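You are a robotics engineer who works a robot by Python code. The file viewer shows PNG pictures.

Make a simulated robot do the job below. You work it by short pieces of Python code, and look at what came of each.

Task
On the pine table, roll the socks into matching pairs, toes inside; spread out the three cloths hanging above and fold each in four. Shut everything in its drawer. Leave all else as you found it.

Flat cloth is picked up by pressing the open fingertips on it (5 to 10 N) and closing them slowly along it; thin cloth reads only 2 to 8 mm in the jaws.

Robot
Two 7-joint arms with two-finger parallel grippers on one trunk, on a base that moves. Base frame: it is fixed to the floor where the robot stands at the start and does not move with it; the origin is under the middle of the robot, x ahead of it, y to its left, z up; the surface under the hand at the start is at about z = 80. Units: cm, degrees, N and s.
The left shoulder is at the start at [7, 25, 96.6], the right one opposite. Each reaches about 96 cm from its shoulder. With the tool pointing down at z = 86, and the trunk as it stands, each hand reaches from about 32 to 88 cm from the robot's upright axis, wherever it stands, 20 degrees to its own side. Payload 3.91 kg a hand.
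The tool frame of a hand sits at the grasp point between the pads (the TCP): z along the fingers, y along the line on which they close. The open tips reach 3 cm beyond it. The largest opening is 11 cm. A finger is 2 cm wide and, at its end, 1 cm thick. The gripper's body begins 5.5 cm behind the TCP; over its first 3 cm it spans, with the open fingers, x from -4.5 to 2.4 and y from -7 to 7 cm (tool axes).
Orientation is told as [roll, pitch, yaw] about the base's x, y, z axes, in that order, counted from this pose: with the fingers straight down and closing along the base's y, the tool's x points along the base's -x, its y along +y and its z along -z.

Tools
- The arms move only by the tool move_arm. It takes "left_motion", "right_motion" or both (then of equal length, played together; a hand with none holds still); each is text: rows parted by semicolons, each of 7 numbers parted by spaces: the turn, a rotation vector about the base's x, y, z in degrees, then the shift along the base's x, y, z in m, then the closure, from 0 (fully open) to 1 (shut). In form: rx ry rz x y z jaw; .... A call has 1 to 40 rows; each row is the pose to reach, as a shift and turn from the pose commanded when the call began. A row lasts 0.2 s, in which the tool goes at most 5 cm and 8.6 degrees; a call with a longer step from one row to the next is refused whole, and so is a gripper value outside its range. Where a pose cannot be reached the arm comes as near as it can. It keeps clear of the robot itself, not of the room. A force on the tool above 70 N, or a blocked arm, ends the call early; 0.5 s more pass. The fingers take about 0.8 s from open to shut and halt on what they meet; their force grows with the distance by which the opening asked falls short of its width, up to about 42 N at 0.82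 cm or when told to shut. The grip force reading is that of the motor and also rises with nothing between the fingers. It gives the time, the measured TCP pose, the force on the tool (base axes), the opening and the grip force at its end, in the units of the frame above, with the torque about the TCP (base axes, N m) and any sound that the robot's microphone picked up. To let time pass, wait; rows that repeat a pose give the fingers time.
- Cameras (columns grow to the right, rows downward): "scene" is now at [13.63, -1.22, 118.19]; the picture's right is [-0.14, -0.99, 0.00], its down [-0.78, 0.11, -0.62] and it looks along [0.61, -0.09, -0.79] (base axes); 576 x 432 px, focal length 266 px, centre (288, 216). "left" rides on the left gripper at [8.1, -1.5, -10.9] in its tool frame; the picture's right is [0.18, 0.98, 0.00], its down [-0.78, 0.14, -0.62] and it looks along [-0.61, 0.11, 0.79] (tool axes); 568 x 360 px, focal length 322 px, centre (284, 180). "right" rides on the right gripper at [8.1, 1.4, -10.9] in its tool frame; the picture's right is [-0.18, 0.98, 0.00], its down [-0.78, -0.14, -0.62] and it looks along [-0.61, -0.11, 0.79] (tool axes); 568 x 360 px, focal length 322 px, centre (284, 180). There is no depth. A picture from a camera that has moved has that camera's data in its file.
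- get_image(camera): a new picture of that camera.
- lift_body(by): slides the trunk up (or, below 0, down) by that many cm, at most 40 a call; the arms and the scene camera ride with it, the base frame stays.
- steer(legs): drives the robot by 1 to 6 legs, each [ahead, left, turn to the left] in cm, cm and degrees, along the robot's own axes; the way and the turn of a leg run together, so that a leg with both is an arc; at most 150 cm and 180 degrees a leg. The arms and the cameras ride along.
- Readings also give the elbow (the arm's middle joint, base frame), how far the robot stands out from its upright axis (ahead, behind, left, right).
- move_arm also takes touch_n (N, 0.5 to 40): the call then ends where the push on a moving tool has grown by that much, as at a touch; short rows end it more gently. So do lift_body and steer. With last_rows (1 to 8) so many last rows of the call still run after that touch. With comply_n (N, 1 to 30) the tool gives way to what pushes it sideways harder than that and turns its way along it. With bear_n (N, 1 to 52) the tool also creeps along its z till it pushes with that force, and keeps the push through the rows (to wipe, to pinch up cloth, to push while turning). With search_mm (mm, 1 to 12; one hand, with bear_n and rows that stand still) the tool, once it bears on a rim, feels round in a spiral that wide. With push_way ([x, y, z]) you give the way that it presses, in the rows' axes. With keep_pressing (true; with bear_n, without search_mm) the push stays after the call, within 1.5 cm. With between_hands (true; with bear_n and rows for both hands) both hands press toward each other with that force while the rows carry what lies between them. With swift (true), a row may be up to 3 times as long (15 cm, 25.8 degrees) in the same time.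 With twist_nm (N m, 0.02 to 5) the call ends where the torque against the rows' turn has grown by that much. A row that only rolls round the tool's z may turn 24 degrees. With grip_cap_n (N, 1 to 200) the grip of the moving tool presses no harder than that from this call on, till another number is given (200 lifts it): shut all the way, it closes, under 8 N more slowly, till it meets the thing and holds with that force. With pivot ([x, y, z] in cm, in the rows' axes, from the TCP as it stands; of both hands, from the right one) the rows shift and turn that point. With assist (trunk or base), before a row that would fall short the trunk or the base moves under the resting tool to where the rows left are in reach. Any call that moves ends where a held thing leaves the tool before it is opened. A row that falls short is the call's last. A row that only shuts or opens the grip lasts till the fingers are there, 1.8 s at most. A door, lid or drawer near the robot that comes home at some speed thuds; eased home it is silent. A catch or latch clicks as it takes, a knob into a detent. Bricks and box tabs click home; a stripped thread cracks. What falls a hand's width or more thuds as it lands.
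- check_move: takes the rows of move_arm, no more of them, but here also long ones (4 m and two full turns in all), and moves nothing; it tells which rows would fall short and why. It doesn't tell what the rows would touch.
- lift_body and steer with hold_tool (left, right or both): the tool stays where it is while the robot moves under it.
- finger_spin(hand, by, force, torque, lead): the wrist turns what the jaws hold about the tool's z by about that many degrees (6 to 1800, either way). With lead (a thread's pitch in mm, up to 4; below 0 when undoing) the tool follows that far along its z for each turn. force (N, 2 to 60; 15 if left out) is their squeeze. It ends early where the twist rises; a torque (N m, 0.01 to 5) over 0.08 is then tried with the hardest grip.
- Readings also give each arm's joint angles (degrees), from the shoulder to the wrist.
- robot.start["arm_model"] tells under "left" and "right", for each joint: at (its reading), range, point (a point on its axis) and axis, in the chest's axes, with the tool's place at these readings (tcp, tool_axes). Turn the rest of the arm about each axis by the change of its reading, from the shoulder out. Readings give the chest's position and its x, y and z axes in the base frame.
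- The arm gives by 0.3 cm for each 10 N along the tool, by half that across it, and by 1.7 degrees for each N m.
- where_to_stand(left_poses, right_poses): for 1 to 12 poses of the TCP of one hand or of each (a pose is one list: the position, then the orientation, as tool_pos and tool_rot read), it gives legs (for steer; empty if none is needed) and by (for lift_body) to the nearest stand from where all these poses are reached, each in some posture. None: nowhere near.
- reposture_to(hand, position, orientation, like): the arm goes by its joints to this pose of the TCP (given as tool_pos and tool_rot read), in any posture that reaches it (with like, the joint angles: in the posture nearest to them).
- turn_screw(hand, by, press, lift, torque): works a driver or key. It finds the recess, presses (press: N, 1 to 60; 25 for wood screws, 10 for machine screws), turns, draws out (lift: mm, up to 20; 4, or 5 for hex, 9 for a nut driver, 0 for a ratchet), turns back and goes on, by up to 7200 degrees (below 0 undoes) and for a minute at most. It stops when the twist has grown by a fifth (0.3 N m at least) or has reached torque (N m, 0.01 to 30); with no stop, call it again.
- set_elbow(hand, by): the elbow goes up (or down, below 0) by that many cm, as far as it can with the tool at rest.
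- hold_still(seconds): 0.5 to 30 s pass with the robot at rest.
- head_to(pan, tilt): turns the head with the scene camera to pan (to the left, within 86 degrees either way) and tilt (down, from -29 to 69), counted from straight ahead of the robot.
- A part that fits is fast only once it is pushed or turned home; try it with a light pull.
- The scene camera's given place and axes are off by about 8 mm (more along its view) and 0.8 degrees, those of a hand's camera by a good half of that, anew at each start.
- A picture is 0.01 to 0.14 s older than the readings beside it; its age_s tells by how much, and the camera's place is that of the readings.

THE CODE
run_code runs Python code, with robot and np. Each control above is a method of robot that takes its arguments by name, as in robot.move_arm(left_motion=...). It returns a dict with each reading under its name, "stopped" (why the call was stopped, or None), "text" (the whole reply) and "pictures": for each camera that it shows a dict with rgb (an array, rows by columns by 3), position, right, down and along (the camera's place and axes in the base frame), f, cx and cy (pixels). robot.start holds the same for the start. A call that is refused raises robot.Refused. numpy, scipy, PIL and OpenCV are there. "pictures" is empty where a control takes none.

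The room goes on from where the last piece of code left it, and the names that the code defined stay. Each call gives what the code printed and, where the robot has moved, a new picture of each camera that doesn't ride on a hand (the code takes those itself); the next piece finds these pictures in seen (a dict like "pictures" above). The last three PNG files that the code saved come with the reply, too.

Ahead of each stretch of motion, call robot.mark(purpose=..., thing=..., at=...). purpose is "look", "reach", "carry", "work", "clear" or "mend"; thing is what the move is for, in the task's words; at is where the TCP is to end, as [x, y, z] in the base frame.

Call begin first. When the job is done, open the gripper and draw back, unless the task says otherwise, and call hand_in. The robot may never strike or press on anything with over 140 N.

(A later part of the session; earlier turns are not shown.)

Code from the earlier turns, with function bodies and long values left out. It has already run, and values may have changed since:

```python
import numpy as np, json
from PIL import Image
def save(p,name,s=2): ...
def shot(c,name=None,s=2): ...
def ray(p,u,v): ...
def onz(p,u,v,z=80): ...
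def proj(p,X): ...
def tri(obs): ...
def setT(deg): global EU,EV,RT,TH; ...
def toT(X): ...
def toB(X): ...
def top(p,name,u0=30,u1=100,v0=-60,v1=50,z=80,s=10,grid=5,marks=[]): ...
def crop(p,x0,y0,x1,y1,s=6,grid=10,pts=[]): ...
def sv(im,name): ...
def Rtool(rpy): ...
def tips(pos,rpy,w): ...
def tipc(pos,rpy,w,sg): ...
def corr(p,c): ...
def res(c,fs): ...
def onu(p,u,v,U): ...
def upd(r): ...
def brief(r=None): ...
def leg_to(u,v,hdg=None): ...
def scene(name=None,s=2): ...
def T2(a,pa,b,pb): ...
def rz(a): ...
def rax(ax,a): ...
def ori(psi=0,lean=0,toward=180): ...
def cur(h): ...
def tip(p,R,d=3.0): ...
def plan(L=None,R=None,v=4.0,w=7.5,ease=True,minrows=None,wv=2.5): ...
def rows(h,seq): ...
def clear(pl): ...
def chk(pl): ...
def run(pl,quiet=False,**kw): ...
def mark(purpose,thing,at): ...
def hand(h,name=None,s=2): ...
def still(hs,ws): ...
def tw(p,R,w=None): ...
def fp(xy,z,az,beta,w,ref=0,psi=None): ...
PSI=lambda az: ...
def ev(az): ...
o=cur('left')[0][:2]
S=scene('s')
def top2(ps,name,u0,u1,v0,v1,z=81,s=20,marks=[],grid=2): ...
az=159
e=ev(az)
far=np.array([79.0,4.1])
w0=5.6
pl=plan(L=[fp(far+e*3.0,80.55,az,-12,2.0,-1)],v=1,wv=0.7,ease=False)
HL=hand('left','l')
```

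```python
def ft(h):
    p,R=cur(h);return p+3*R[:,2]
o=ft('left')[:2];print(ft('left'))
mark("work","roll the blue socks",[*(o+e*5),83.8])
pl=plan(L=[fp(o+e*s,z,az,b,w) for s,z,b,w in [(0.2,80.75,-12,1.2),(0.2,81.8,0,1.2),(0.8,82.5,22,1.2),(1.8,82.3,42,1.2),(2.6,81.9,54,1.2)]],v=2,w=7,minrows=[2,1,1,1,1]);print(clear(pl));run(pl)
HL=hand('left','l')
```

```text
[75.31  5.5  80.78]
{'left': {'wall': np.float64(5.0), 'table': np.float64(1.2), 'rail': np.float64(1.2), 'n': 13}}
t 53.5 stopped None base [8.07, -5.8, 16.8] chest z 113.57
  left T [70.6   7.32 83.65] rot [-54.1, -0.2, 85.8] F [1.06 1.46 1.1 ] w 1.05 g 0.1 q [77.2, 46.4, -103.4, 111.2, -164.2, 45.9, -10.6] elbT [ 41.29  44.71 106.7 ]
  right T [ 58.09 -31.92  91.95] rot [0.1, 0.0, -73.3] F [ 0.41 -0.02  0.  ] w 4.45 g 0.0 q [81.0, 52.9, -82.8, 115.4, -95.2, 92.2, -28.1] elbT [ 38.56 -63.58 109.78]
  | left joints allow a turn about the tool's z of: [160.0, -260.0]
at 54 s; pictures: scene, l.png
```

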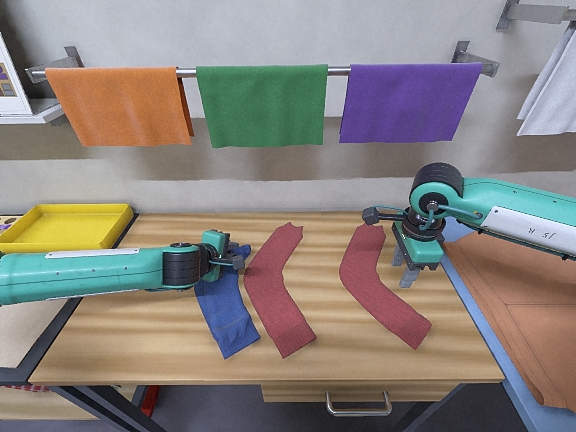

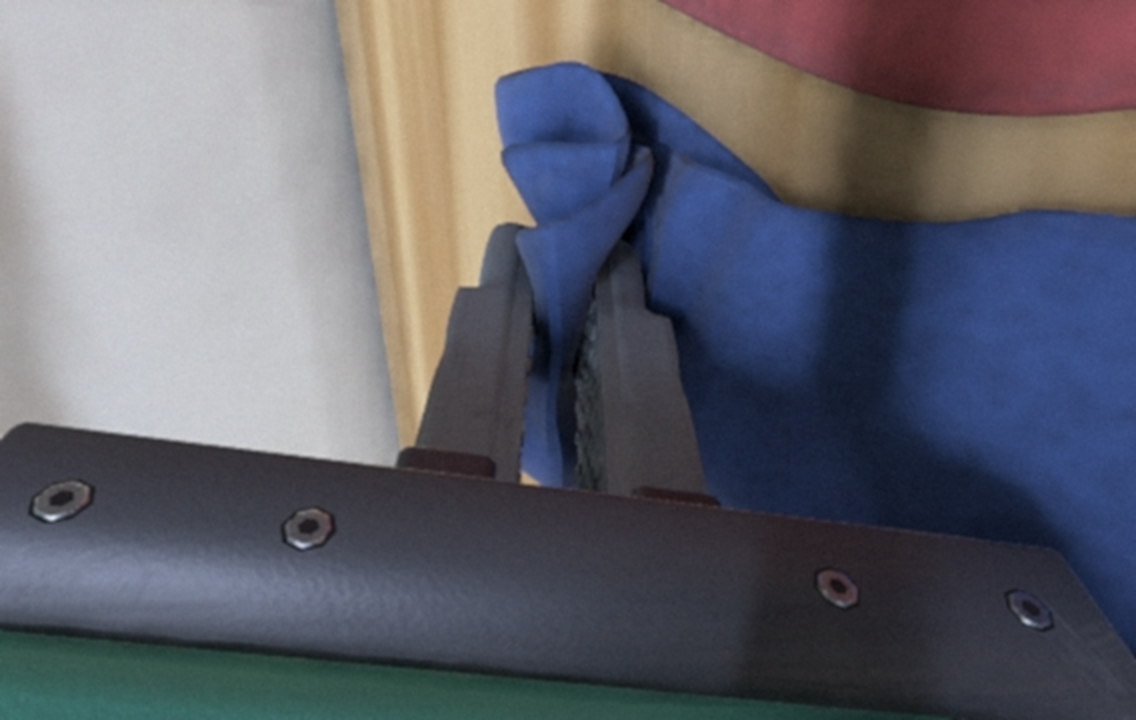

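```python
def go(pl,minrail=0.0,minwall=0.3,mintab=0.3,**kw):
    c=clear(pl);print({h:{k:float(x) for k,x in d.items()} for h,d in c.items()})
    for d in c.values(): assert d['rail']>=minrail and d['wall']>=minwall and d['table']>=mintab,c
    return run(pl,**kw)
pl=plan(L=[fp(o+e*4.6,81.5,az,53,1.2,1),fp(o+e*4.8,81.5,az,53,2.4,1)],v=1.5,wv=1.2,ease=False);go(pl,quiet=True)
mark("clear","blue socks",[*(o+e*6),88])
pl=plan(L=[fp(o+e*8.2,82.3,az,52,2.2,1),fp(o+e*9.6,84.6,az,38,3.0,1),fp(o+e*7.0,86.0,az,5,4,1)],v=2.2,w=7.5);go(pl)
HL=hand('left','l');S=scene();top2([HL,S],'t',58,84,-6,20,z=81,s=24)
```

```text
{'left': {'wall': 19.8, 'table': 1.4, 'rail': 17.0, 'n': 3.0}}
{'left': {'wall': 12.4, 'table': 2.1, 'rail': 2.7, 'n': 9.0}}
t 56.8 stopped None base [8.07, -5.8, 16.8] chest z 113.99
  left T [70.35  7.35 89.16] rot [-4.9, 0.0, 85.5] F [ 0.23 -0.28 -0.2 ] w 3.9 g 0.1 q [95.5, 33.2, -106.2, 92.2, -89.1, 72.6, -52.5] elbT [ 47.57  37.41 116.79]
  right T [ 58.09 -31.92  91.94] rot [0.1, 0.0, -73.3] F [0.43 0.39 0.2 ] w 4.45 g 0.0 q [80.4, 53.0, -82.6, 115.4, -95.7, 92.1, -28.0] elbT [ 38.41 -63.63 110.01]
  | left joints allow a turn about the tool's z of: [110.0, -220.0]
at 57 s; pictures: scene, l.png, t.png
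```

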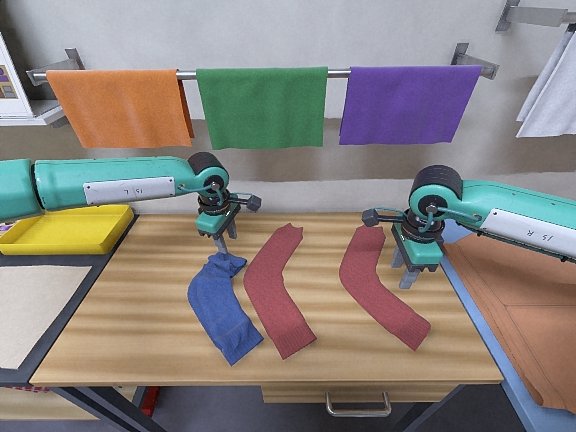

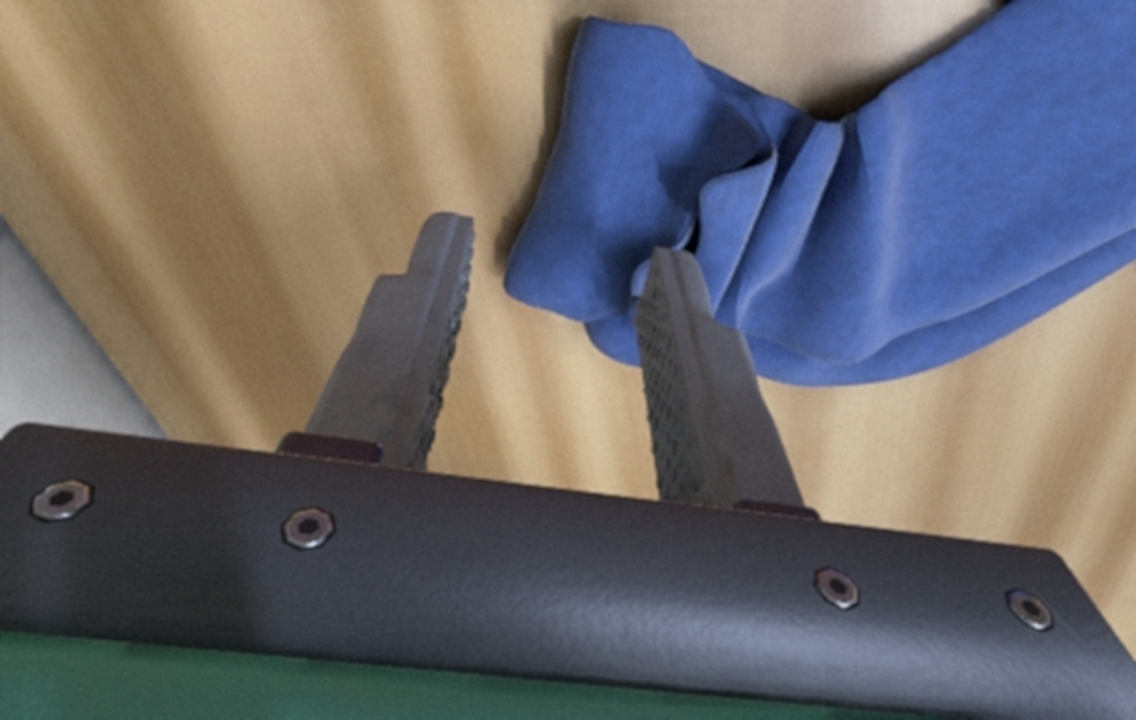

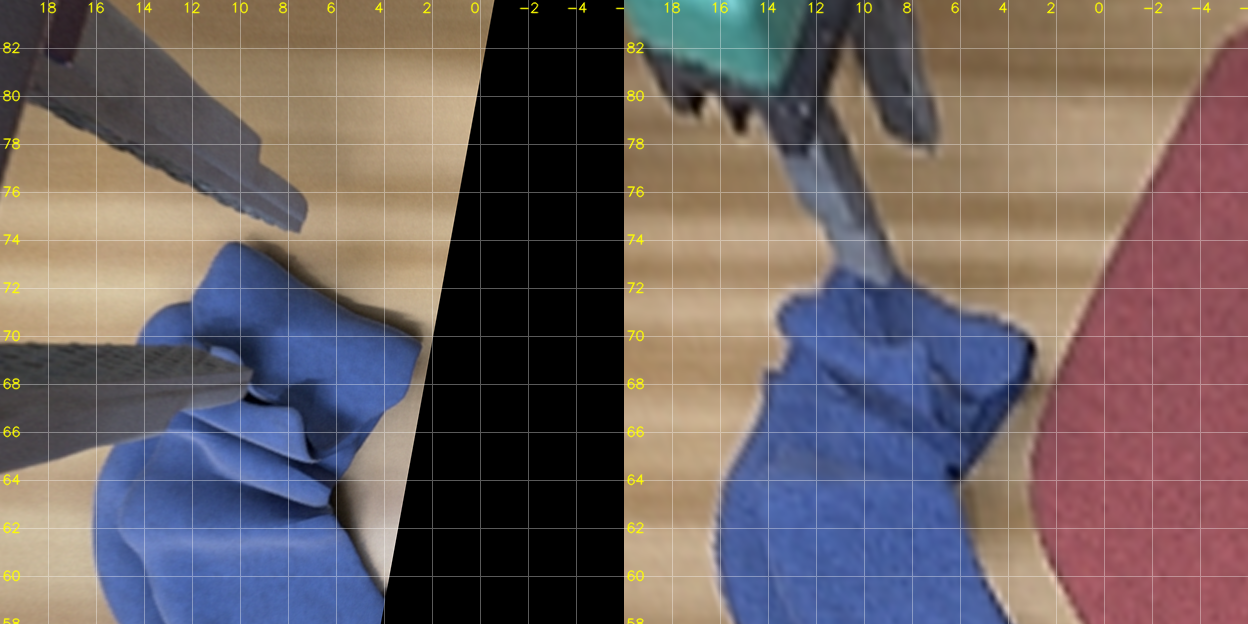

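```python
im=crop(HL,240,0,480,210,5,grid=20);sv((255*(im/255.)**0.75).astype('uint8'),'a')
im=crop(S,175,235,275,375,7);sv((255*(im/255.)**0.75).astype('uint8'),'b')
```

```text
at 57 s; pictures: a.png, b.png
```

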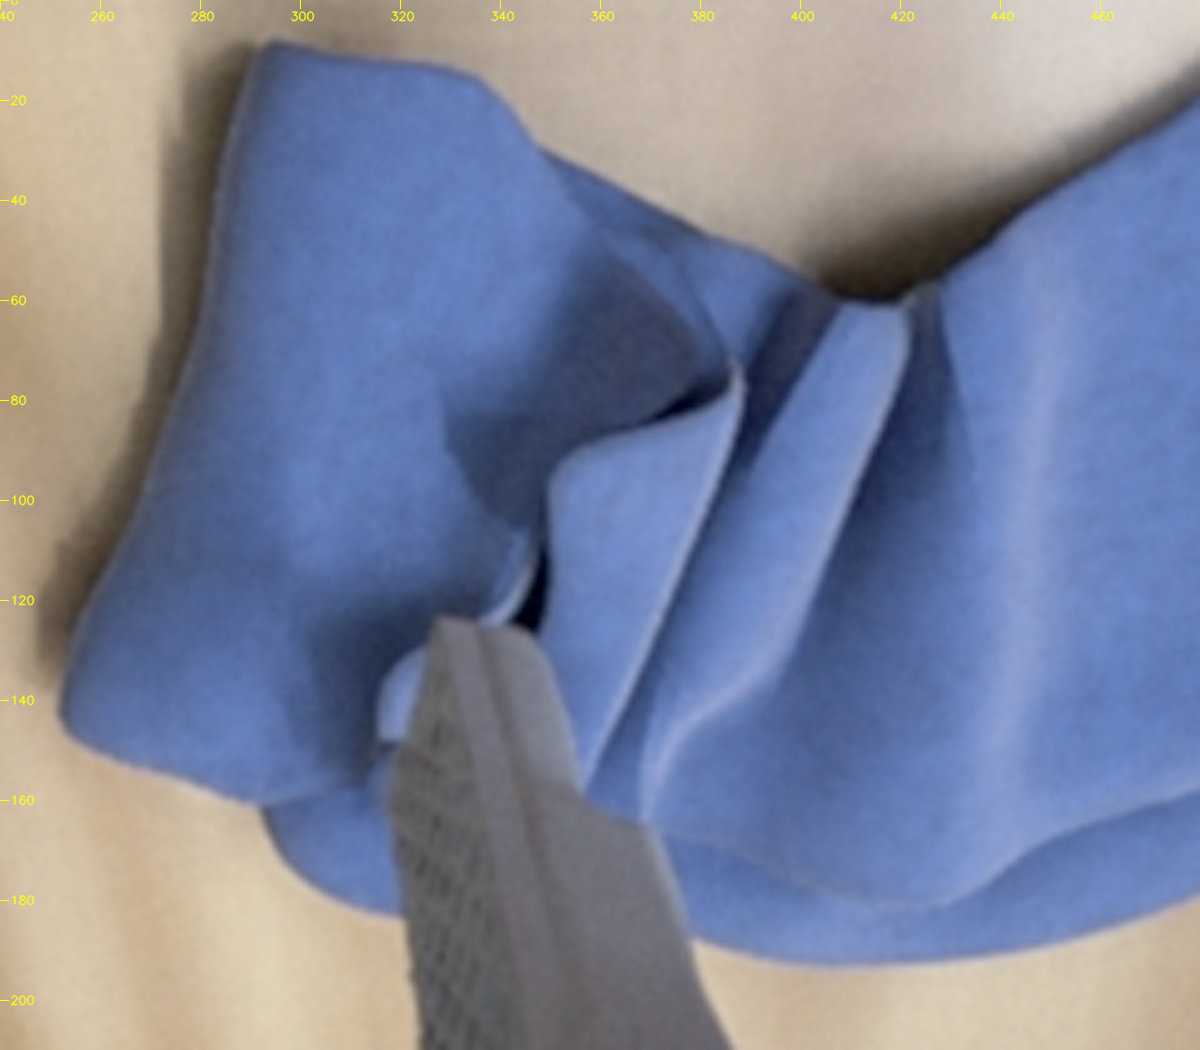

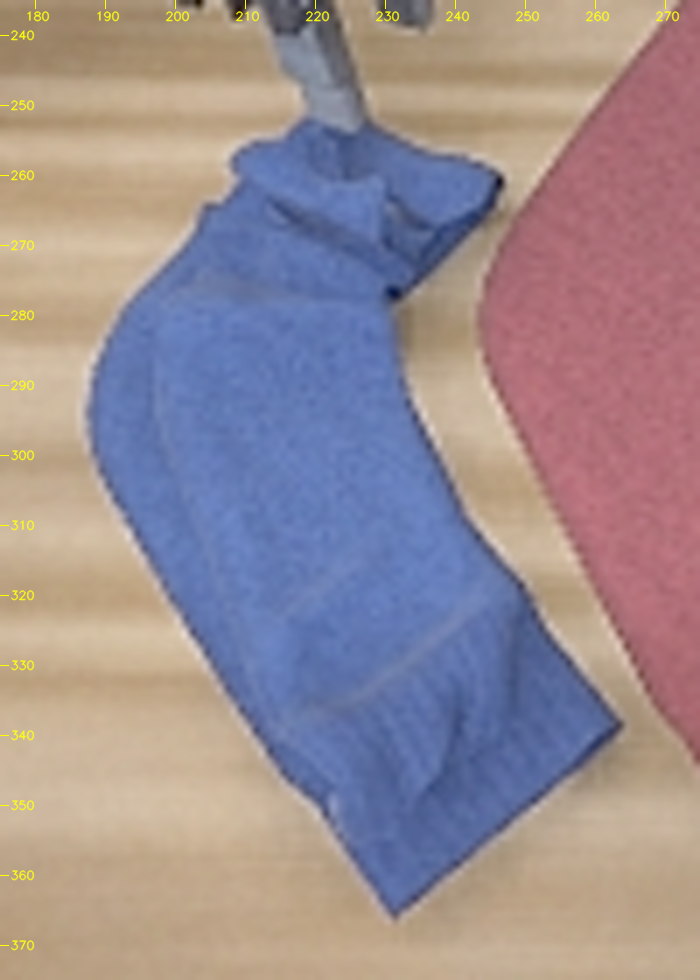

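```python
def T1(a,pa,b,pb): 
    X,e=tri([(a,*pa),(b,*pb)]);return toT(X),e
for n,a,b in [('top hem corner',(352,91),(229.3,260.5)),('apex R',(387,78),(230.5,270.5)),('spike',(323,82),(231,263.5)),('far fold R',(294,8),(246.5,259.5)),('far fold L',(253,144),(218,252.5)),('ridge R',(421,62),(231,278))]:
    print(n,*T1(HL,a,S,b))
for n,a in [('lower hem edge mid',(343,115)),('lower L',(318,138)),('top hem edge',(348,122)),('apex mid',(370,120))]:
    print(n,[toT(onz(HL,*a,z)) for z in (81.5,82.5,83.5)])
```

```text
top hem corner [67.07  6.56 83.96] [array([-0.1,  4.7]), array([0.9, 0.3])]
apex R [65.08  6.38 82.6 ] [array([ 0. , -0.7]), array([-0.2, -0. ])]
spike [68.57  6.85 81.05] [array([0.1, 3.1]), array([0.6, 0.2])]
far fold R [69.52  2.66 81.57] [array([1.5, 6.4]), array([1.1, 0. ])]
far fold L [74.77 11.96 78.48] [array([-0.4,  3.2]), array([0.7, 0.5])]
ridge R [63.22  6.03 82.01] [array([ 0. , -0.5]), array([-0.1, -0. ])]
lower hem edge mid [array([67.57,  8.77, 81.5 ]), array([67.59,  8.29, 82.5 ]), array([67.61,  7.8 , 83.5 ])]
lower L [array([69.31, 10.17, 81.5 ]), array([69.24,  9.61, 82.5 ]), array([69.17,  9.05, 83.5 ])]
top hem edge [array([67.3,  9.3, 81.5]), array([67.33,  8.79, 82.5 ]), array([67.37,  8.27, 83.5 ])]
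apex mid [array([65.95,  9.37, 81.5 ]), array([66.05,  8.85, 82.5 ]), array([66.16,  8.33, 83.5 ])]
at 57 s; pictures: none, as the robot has not moved
```

```python
az=152;e=ev(az);gp=np.array([66.3,8.3])
mark("mend","toes of the blue socks",[68,7.5,85.5])
pl=plan(L=[fp(gp-e*3.6,85.4,az,-10,3.6,-1),fp(gp-e*3.6,84.0,az,-24,3.6,-1),fp(gp-e*3.2,82.5,az,-32,3.6,-1)],
        R=[([52,-12,90.5],ori(-74),3.5),([51,2.0,87.5],ori(-63),3),([51,3.8,84.6],ori(-62),3)])
go(pl,minrail=-0.8)
HL=hand('left','l');HR=hand('right','r')
```

```text
{'left': {'wall': 6.9, 'table': 7.0, 'rail': -0.7, 'n': 11.0}, 'right': {'wall': 26.2, 'table': 10.1, 'rail': 14.1, 'n': 11.0}}
t 60.4 stopped None base [8.07, -5.8, 16.8] chest z 113.93
  left T [69.27  6.82 85.97] rot [32.0, -0.1, 78.8] F [-0.92  0.07  0.3 ] w 3.6 g 0.0 q [90.1, 16.1, -109.7, 64.3, -71.3, 102.7, -71.5] elbT [ 52.09  26.45 113.3 ]
  right T [51.01  3.75 84.58] rot [-0.1, -0.2, -45.4] F [0.37 0.2  0.1 ] w 3.05 g 0.2 q [76.4, 3.4, -91.5, 98.5, -104.0, 89.9, -22.7] elbT [ 52.04 -33.26 104.52]
  | left joints allow a turn about the tool's z of: [100.0, -250.0] | right joints allow a turn about the tool's z of: [200.0, -150.0]
at 60 s; pictures: scene, l.png, r.png
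```

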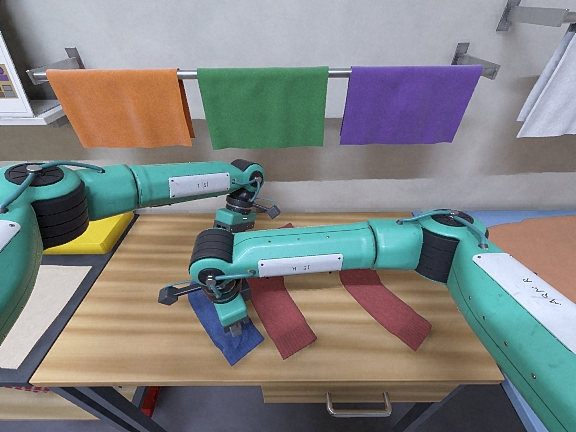

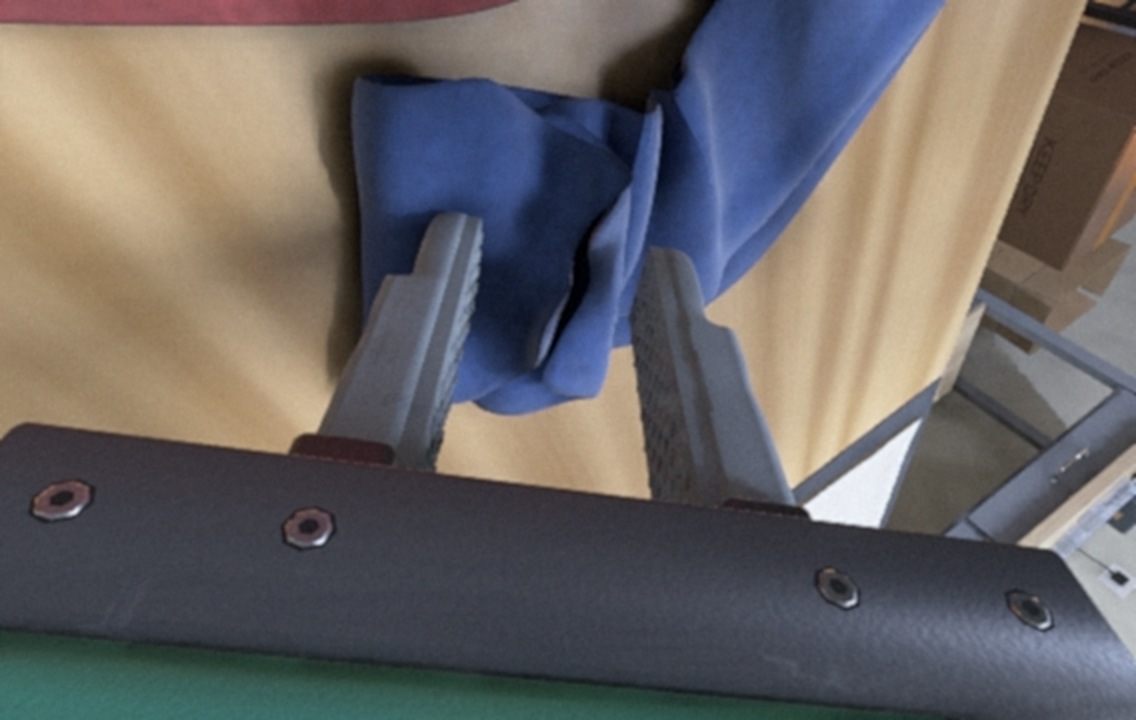

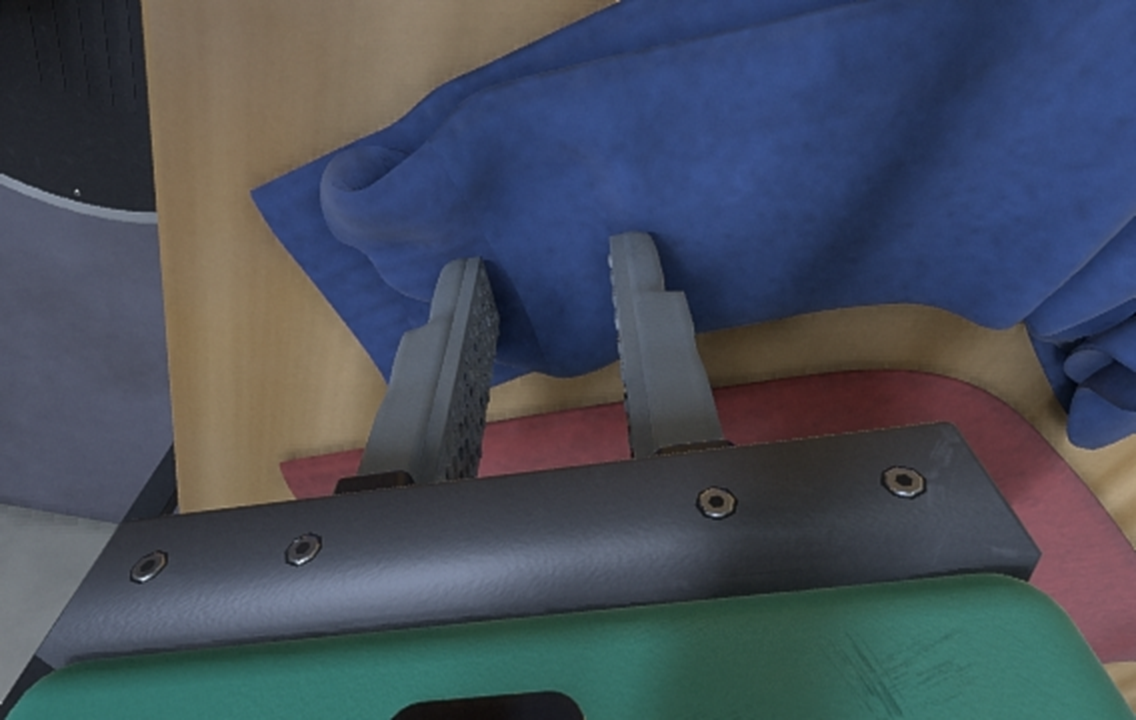

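```python
gp=np.array([66.6,8.2])
pl=plan(L=[fp(gp-e*0.5,82.7,az,-34,2.4,0),fp(gp,82.35,az,-35,0.9,0),fp(gp,82.3,az,-35,0,0)],v=0.8,wv=0.7,ease=False)
pl['left']+=pl['left'][-1:]
go(pl,minrail=-0.8,quiet=True)
pl=plan(R=[([51,3.8,83.8],ori(-62),3)],ease=False);pl['right']*=3
run(pl,bear_n=8)
HL=hand('left','l');HR=hand('right','r')
```

```text
{'left': {'wall': 7.0, 'table': 5.2, 'rail': 3.4, 'n': 7.0}}
t 63.4 stopped None base [8.07, -5.8, 16.8] chest z 113.93
  left T [68.11  7.37 84.76] rot [35.0, 0.1, 78.8] F [-0.92  0.07  0.6 ] w 0.17 g 39.2 q [88.8, 16.3, -110.3, 64.5, -70.8, 103.9, -71.3] elbT [ 52.01  26.58 112.52]
  right T [51.02  3.82 83.76] rot [-0.3, -0.1, -45.4] F [ 0.81 -1.81  9.5 ] w 3.05 g 0.0 q [75.8, 3.3, -92.1, 97.8, -104.5, 89.3, -23.0] elbT [ 51.84 -33.19 104.09]
  | left_mean force: [-0.83, -0.22, 0.68] | right_mean force: [1.1, -0.27, 9.11] | right joints allow a turn about the tool's z of: [210.0, -150.0]
at 64 s; pictures: scene, l.png, r.png
```

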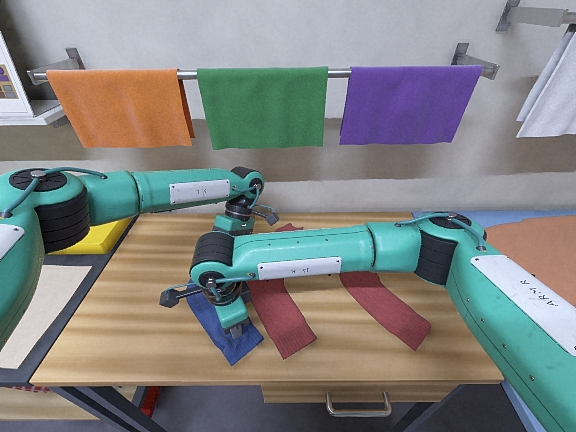

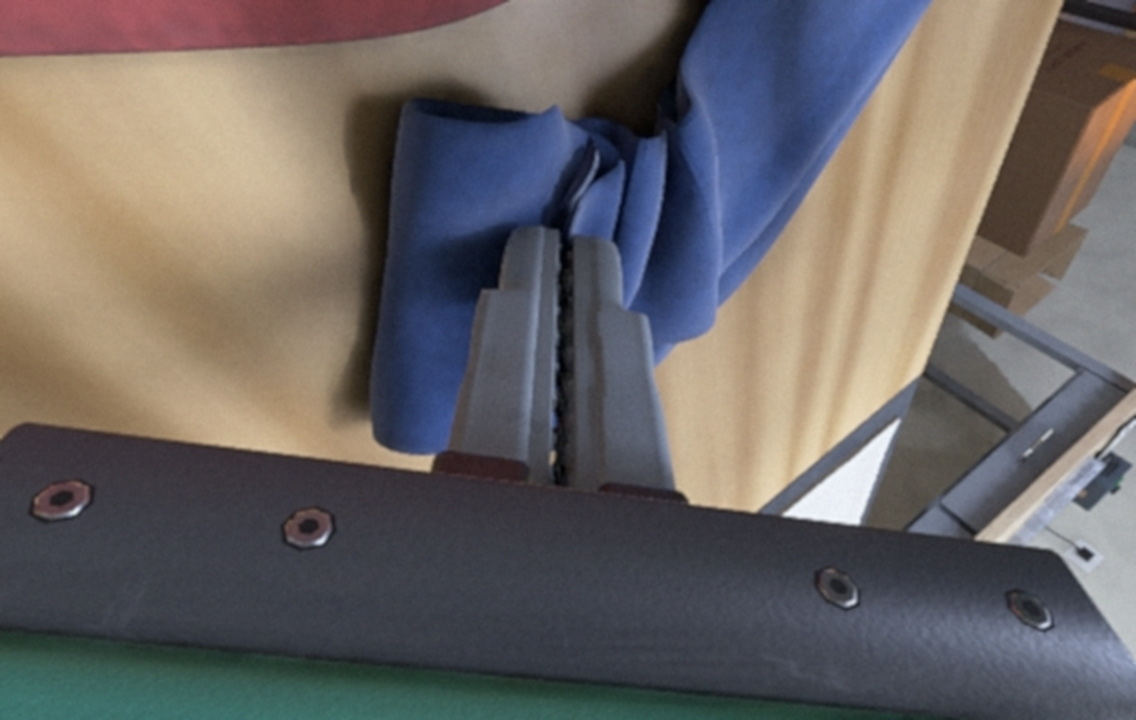

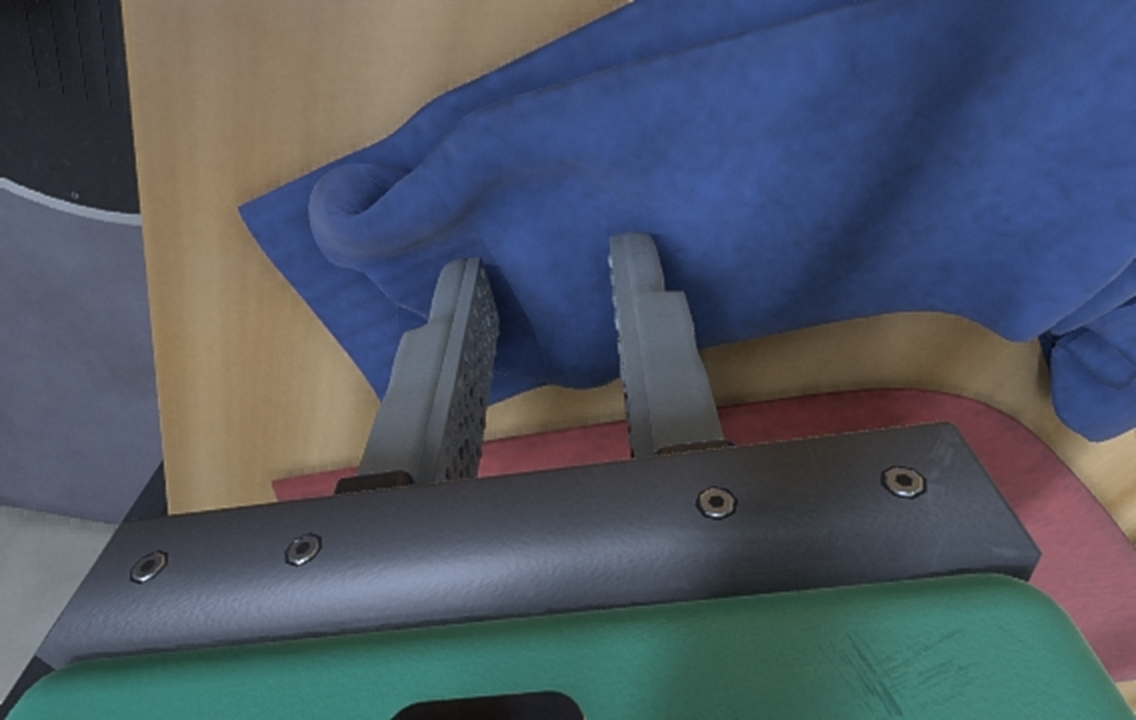

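```python
zr=cur('right')[0][2]
mark("mend","blue socks",[77,4,85.3])
pl=plan(L=[fp([69.0,7.0],83.8,152,-30,0),fp([72.5,5.5],83.6,155,-24,0),fp([75.8,4.2],82.3,158,-20,0)],
        R=[([49,3.4,zr+0.1],ori(-62),3),([46.8,3.0,zr+0.1],ori(-62),3),([44.9,2.6,zr+0.1],ori(-62),3)],v=1.3,w=4)
go(pl,minrail=-0.8)
HL=hand('left','l');HR=hand('right','r');S=scene('s')
```

```text
{'left': {'wall': 2.2, 'table': 6.0, 'rail': 1.1, 'n': 9.0}, 'right': {'wall': 31.7, 'table': 9.3, 'rail': 21.7, 'n': 9.0}}
t 66.6 stopped None base [8.07, -5.8, 16.8] chest z 113.92
  left T [76.76  3.86 85.08] rot [20.2, -0.1, 84.6] F [-0.73  0.01 -0.1 ] w 0.17 g 38.7 q [88.0, 9.6, -106.9, 48.5, -74.7, 95.2, -74.5] elbT [ 52.82  21.95 112.  ]
  right T [44.96  2.59 83.76] rot [0.0, 0.2, -45.5] F [2.36 0.55 7.2 ] w 3.05 g 0.0 q [74.6, 4.3, -93.4, 108.0, -106.2, 90.3, -13.8] elbT [ 51.64 -33.87 103.21]
  | left joints allow a turn about the tool's z of: [90.0, -250.0] | right joints allow a turn about the tool's z of: [200.0, -160.0]
at 67 s; pictures: scene, l.png, r.png, s.png
```

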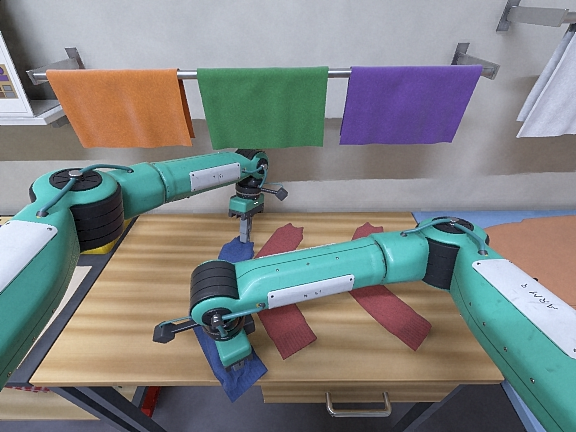

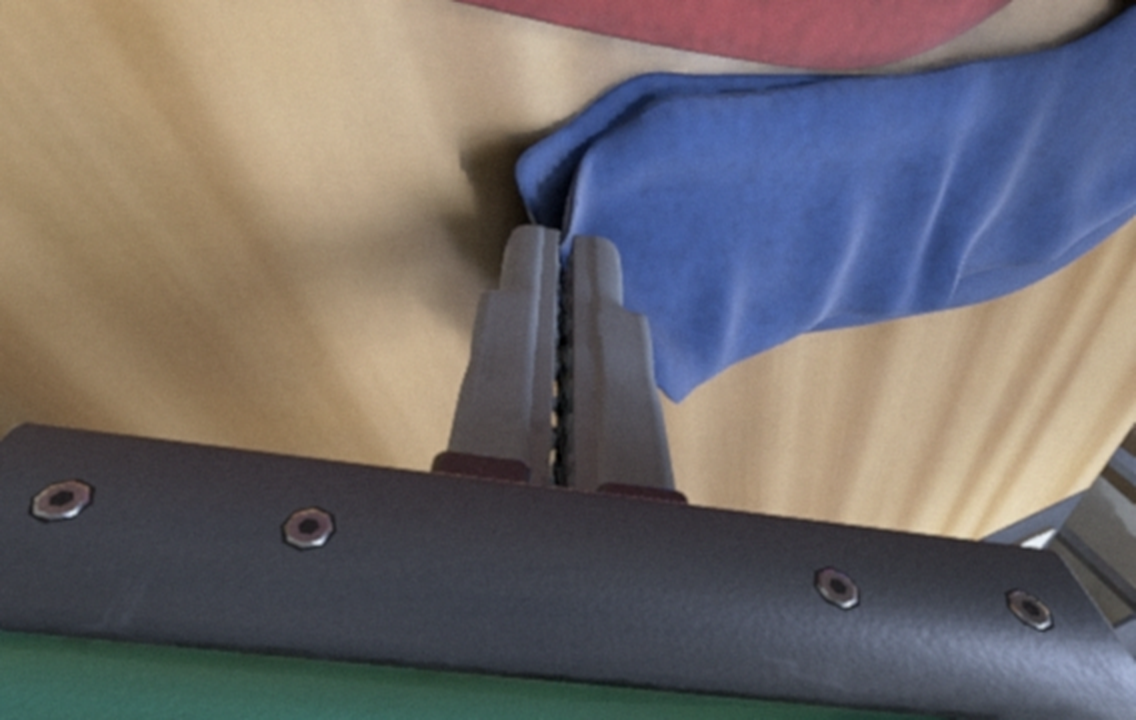

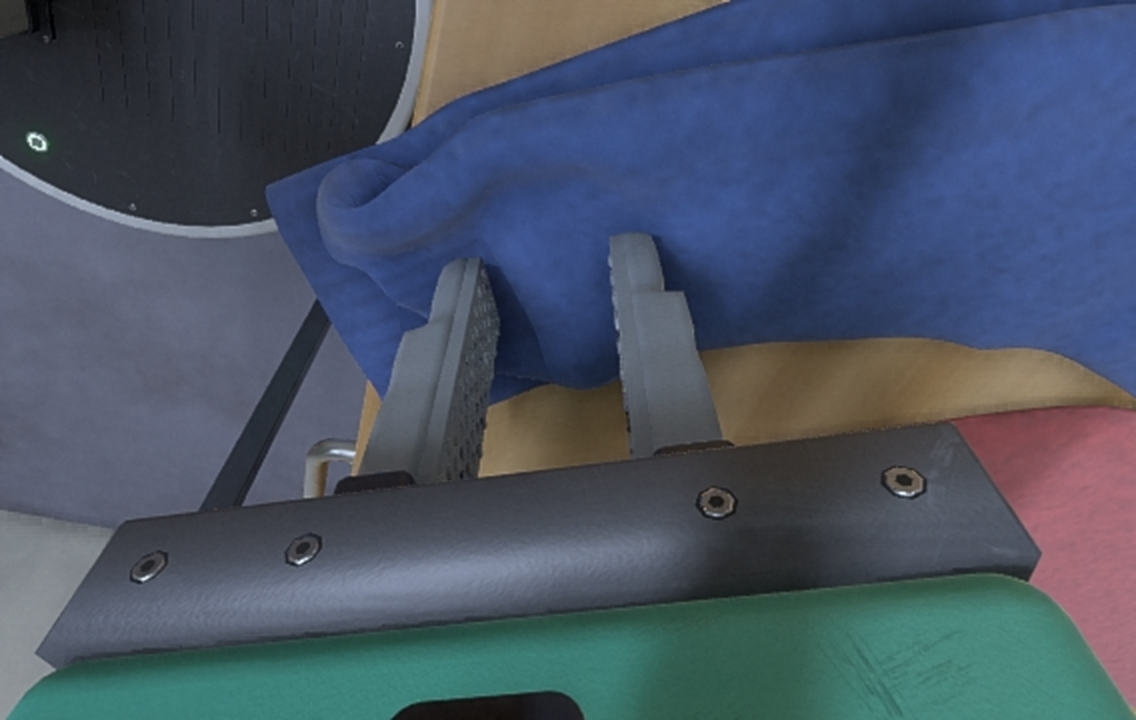

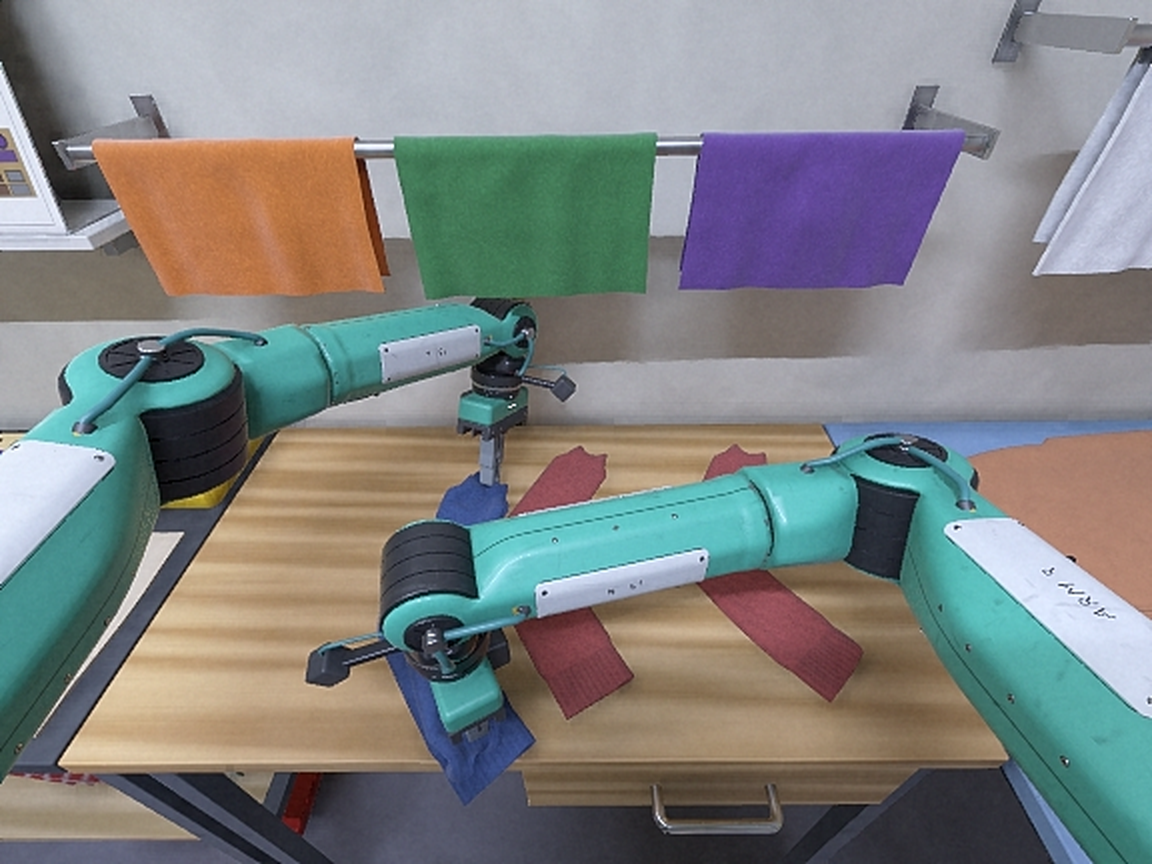

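```python
pl=plan(L=[fp([76.9,3.9],82.2,158,-17,0)],v=1);go(pl,quiet=True)
mark("clear","blue socks",[56,-31,92])
pl=plan(R=[([45,2.4,87],ori(-62),3),([48,-8,91],ori(-70),3.5),([56,-31,92],ori(-90),4.5)]);go(pl)
HL=hand('left','l');S=scene();top(S,'t',34,86,-15,30,z=80.5,s=18);
```

```text
{'left': {'wall': 2.1, 'table': 8.1, 'rail': 2.1, 'n': 2.0}}
{'right': {'wall': 27.5, 'table': 11.6, 'rail': 15.3, 'n': 11.0}}
t 71.0 stopped None base [8.07, -5.8, 16.8] chest z 113.93
  left T [77.74  3.47 85.15] rot [16.9, 0.0, 84.5] F [-0.37 -0.2   0.4 ] w 0.17 g 39.2 q [88.2, 9.9, -106.4, 48.8, -75.7, 92.3, -74.6] elbT [ 52.79  22.06 112.1 ]
  right T [ 55.88 -30.95  91.71] rot [0.4, 0.1, -72.9] F [0.22 0.04 0.2 ] w 4.55 g 0.1 q [78.9, 53.3, -81.6, 119.5, -96.6, 92.4, -24.9] elbT [ 38.18 -63.77 109.41]
  | right joints allow a turn about the tool's z of: [200.0, -140.0]
at 71 s; pictures: scene, l.png, t.png
```

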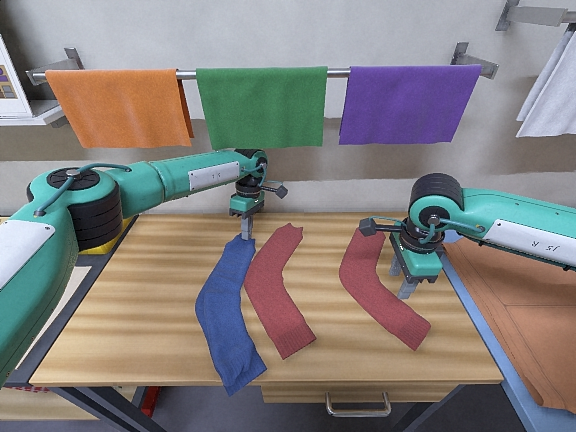

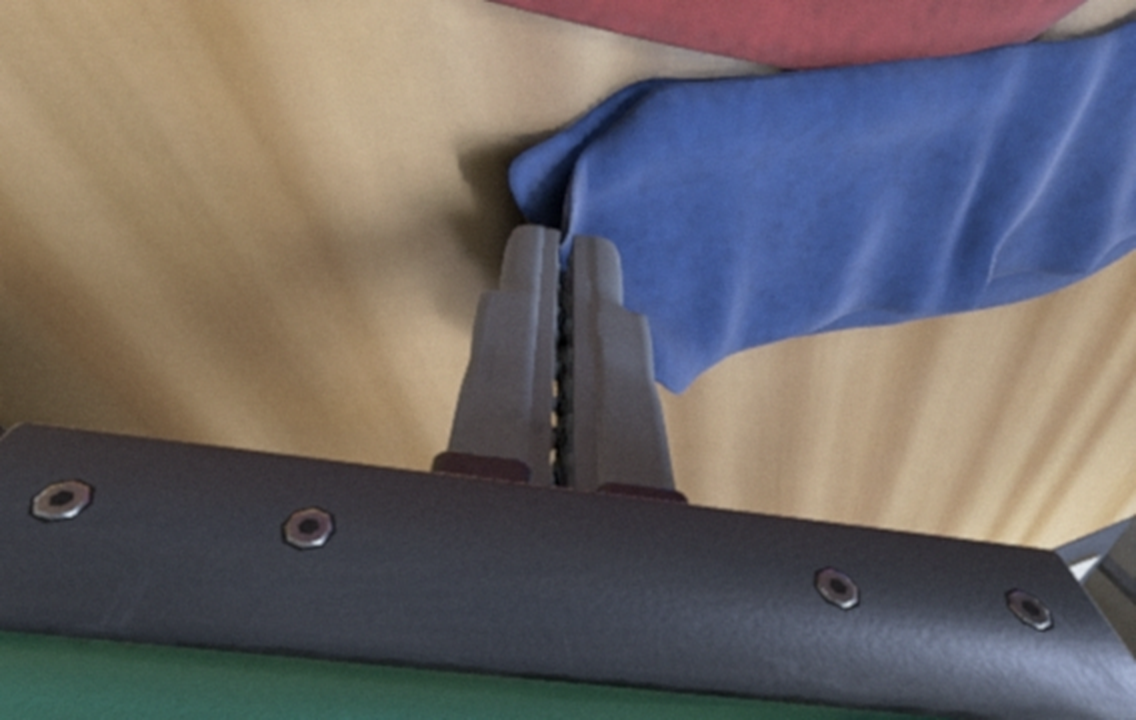

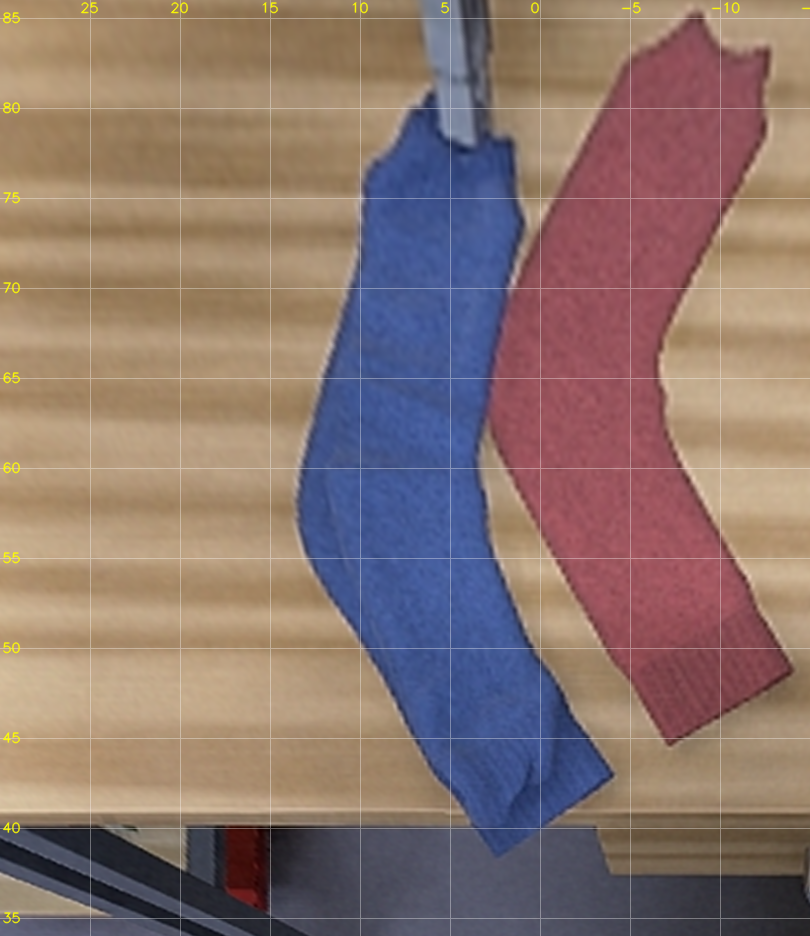

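```python
az=166;e=ev(az);o=ft('left')[:2]
mark("work","roll the blue socks",[*(o+e*10),84.3])
pl=plan(L=[fp(o+e*s,z,a,b,0) for s,z,a,b in [(0.9,83.6,159,-3),(3.2,84.8,163,18),(6.0,84.0,168,38),(7.8,82.3,171,50)]],v=2,w=7)
go(pl,minrail=-1)
HL=hand('left','l');S=scene('s')
```

```text
{'left': {'wall': 3.3, 'table': 2.4, 'rail': -0.9, 'n': 11.0}}
t 73.6 stopped None base [8.07, -5.8, 16.8] chest z 113.98
  left T [67.02  6.07 84.19] rot [-50.2, 0.4, 97.7] F [ 0.76  1.13 -1.1 ] w 0.15 g 37.6 q [84.5, 41.0, -112.2, 117.0, -161.5, 62.1, 5.3] elbT [ 44.31  41.91 110.22]
  right T [ 55.92 -30.91  91.7 ] rot [0.4, 0.1, -72.9] F [ 0.22  0.04 -0.1 ] w 4.55 g 0.1 q [78.9, 53.3, -81.6, 119.3, -96.6, 92.4, -25.0] elbT [ 38.18 -63.77 109.41]
  | left joints allow a turn about the tool's z of: [210.0, -190.0]
at 74 s; pictures: scene, l.png, s.png
```

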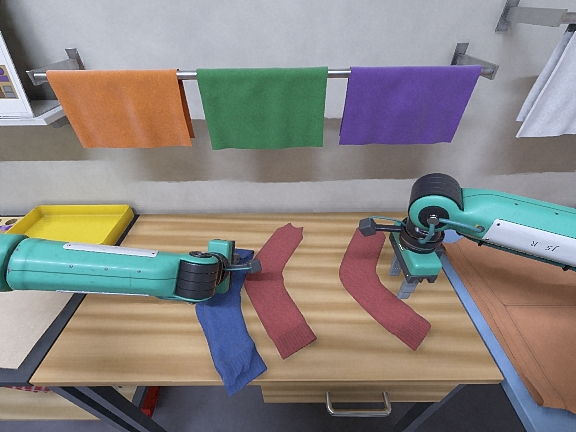

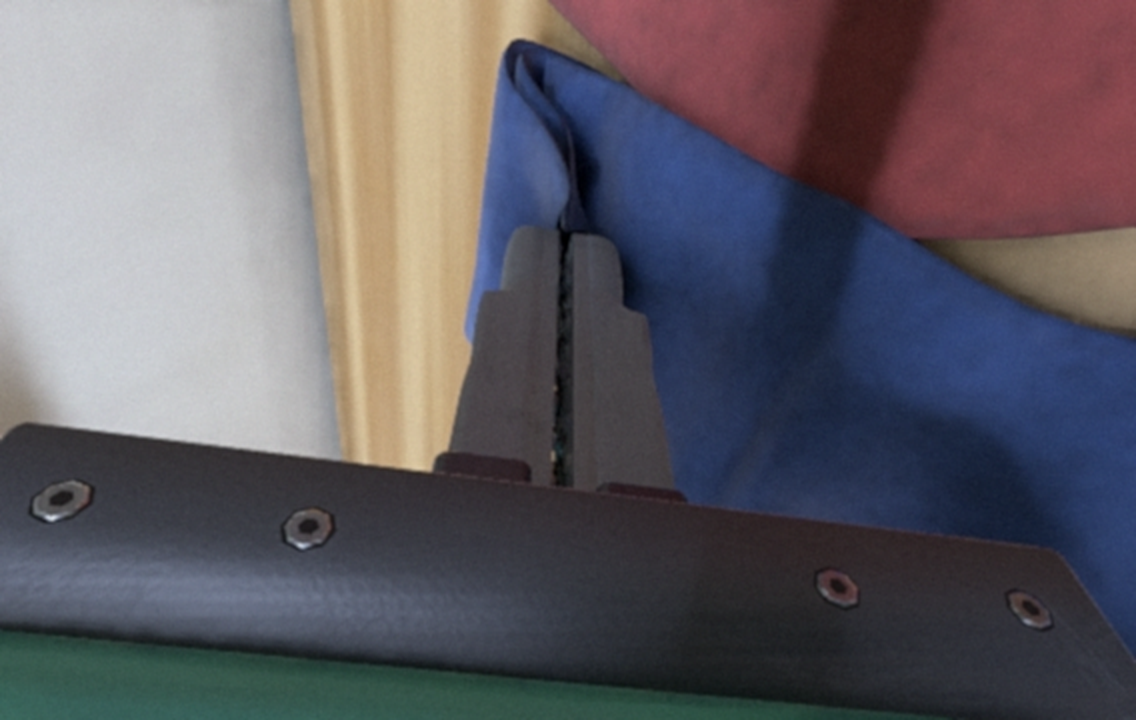

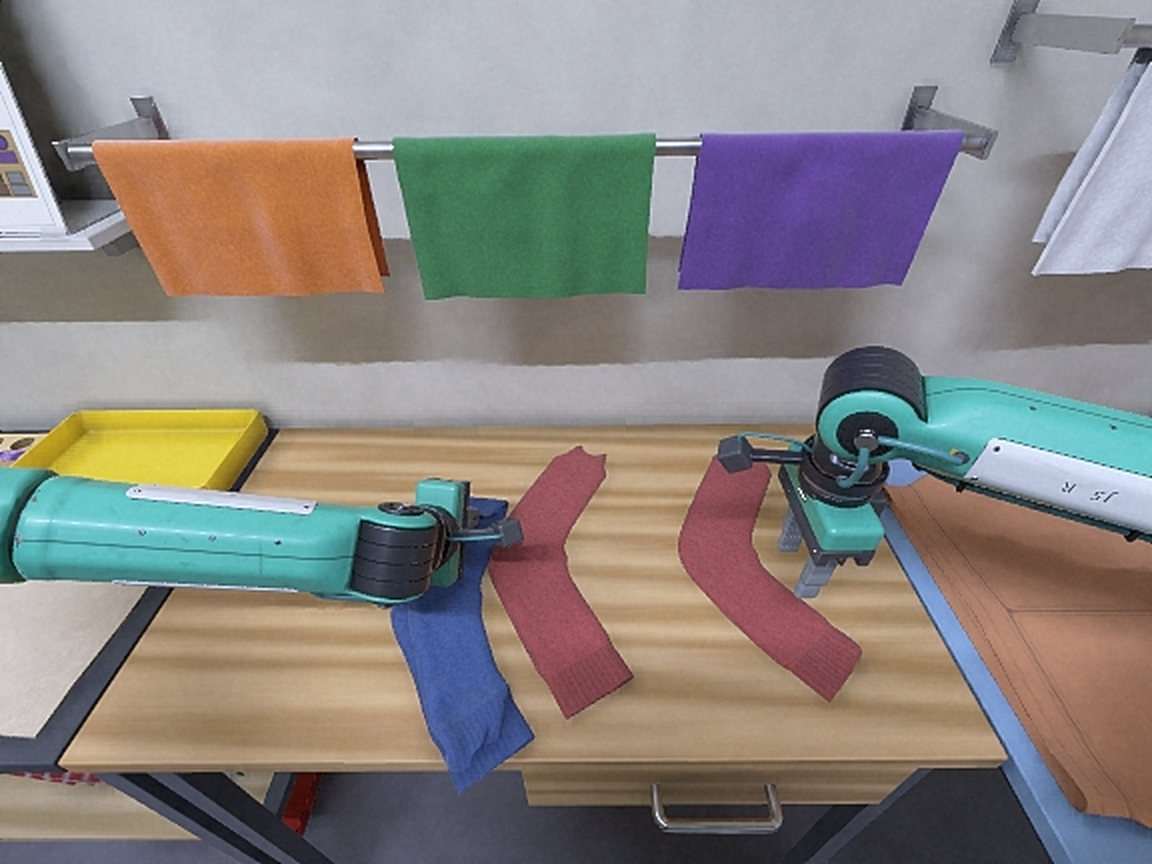

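```python
mark("clear","blue socks",[71,5.5,88])
pl=plan(L=[fp(o+e*8.2,82.0,171,50,0.3,1),fp(o+e*8.6,82.0,171,50,2.2,1),fp(o+e*10.6,82.9,171,48,2.4,1),fp(o+e*10.8,85.0,170,30,3,1),fp(o+e*8.0,85.2,168,-8,3.6,1)],v=2.2,w=7.5,wv=1.5)
pl['left'][0]=(*pl['left'][0][:2],0)
go(pl,minrail=-1.2)
HL=hand('left','l');S=scene();top2([HL,S],'t',58,84,-6,20,z=81,s=24)
```

```text
{'left': {'wall': 10.3, 'table': 2.4, 'rail': -1.0, 'n': 12.0}}
t 77.9 stopped None base [8.07, -5.8, 16.8] chest z 113.79
  left T [71.33  5.32 87.9 ] rot [8.0, -0.1, 94.8] F [0.03 0.1  0.1 ] w 3.5 g 0.2 q [94.8, 24.6, -108.2, 79.0, -77.4, 81.1, -50.2] elbT [ 50.11  32.05 116.3 ]
  right T [ 55.91 -30.95  91.69] rot [0.4, 0.1, -72.9] F [0.57 0.14 0.3 ] w 4.55 g 0.1 q [79.0, 53.3, -81.5, 119.5, -96.4, 92.5, -24.9] elbT [ 38.18 -63.77 109.31]
  | left joints allow a turn about the tool's z of: [120.0, -230.0]
at 78 s; pictures: scene, l.png, t.png
```

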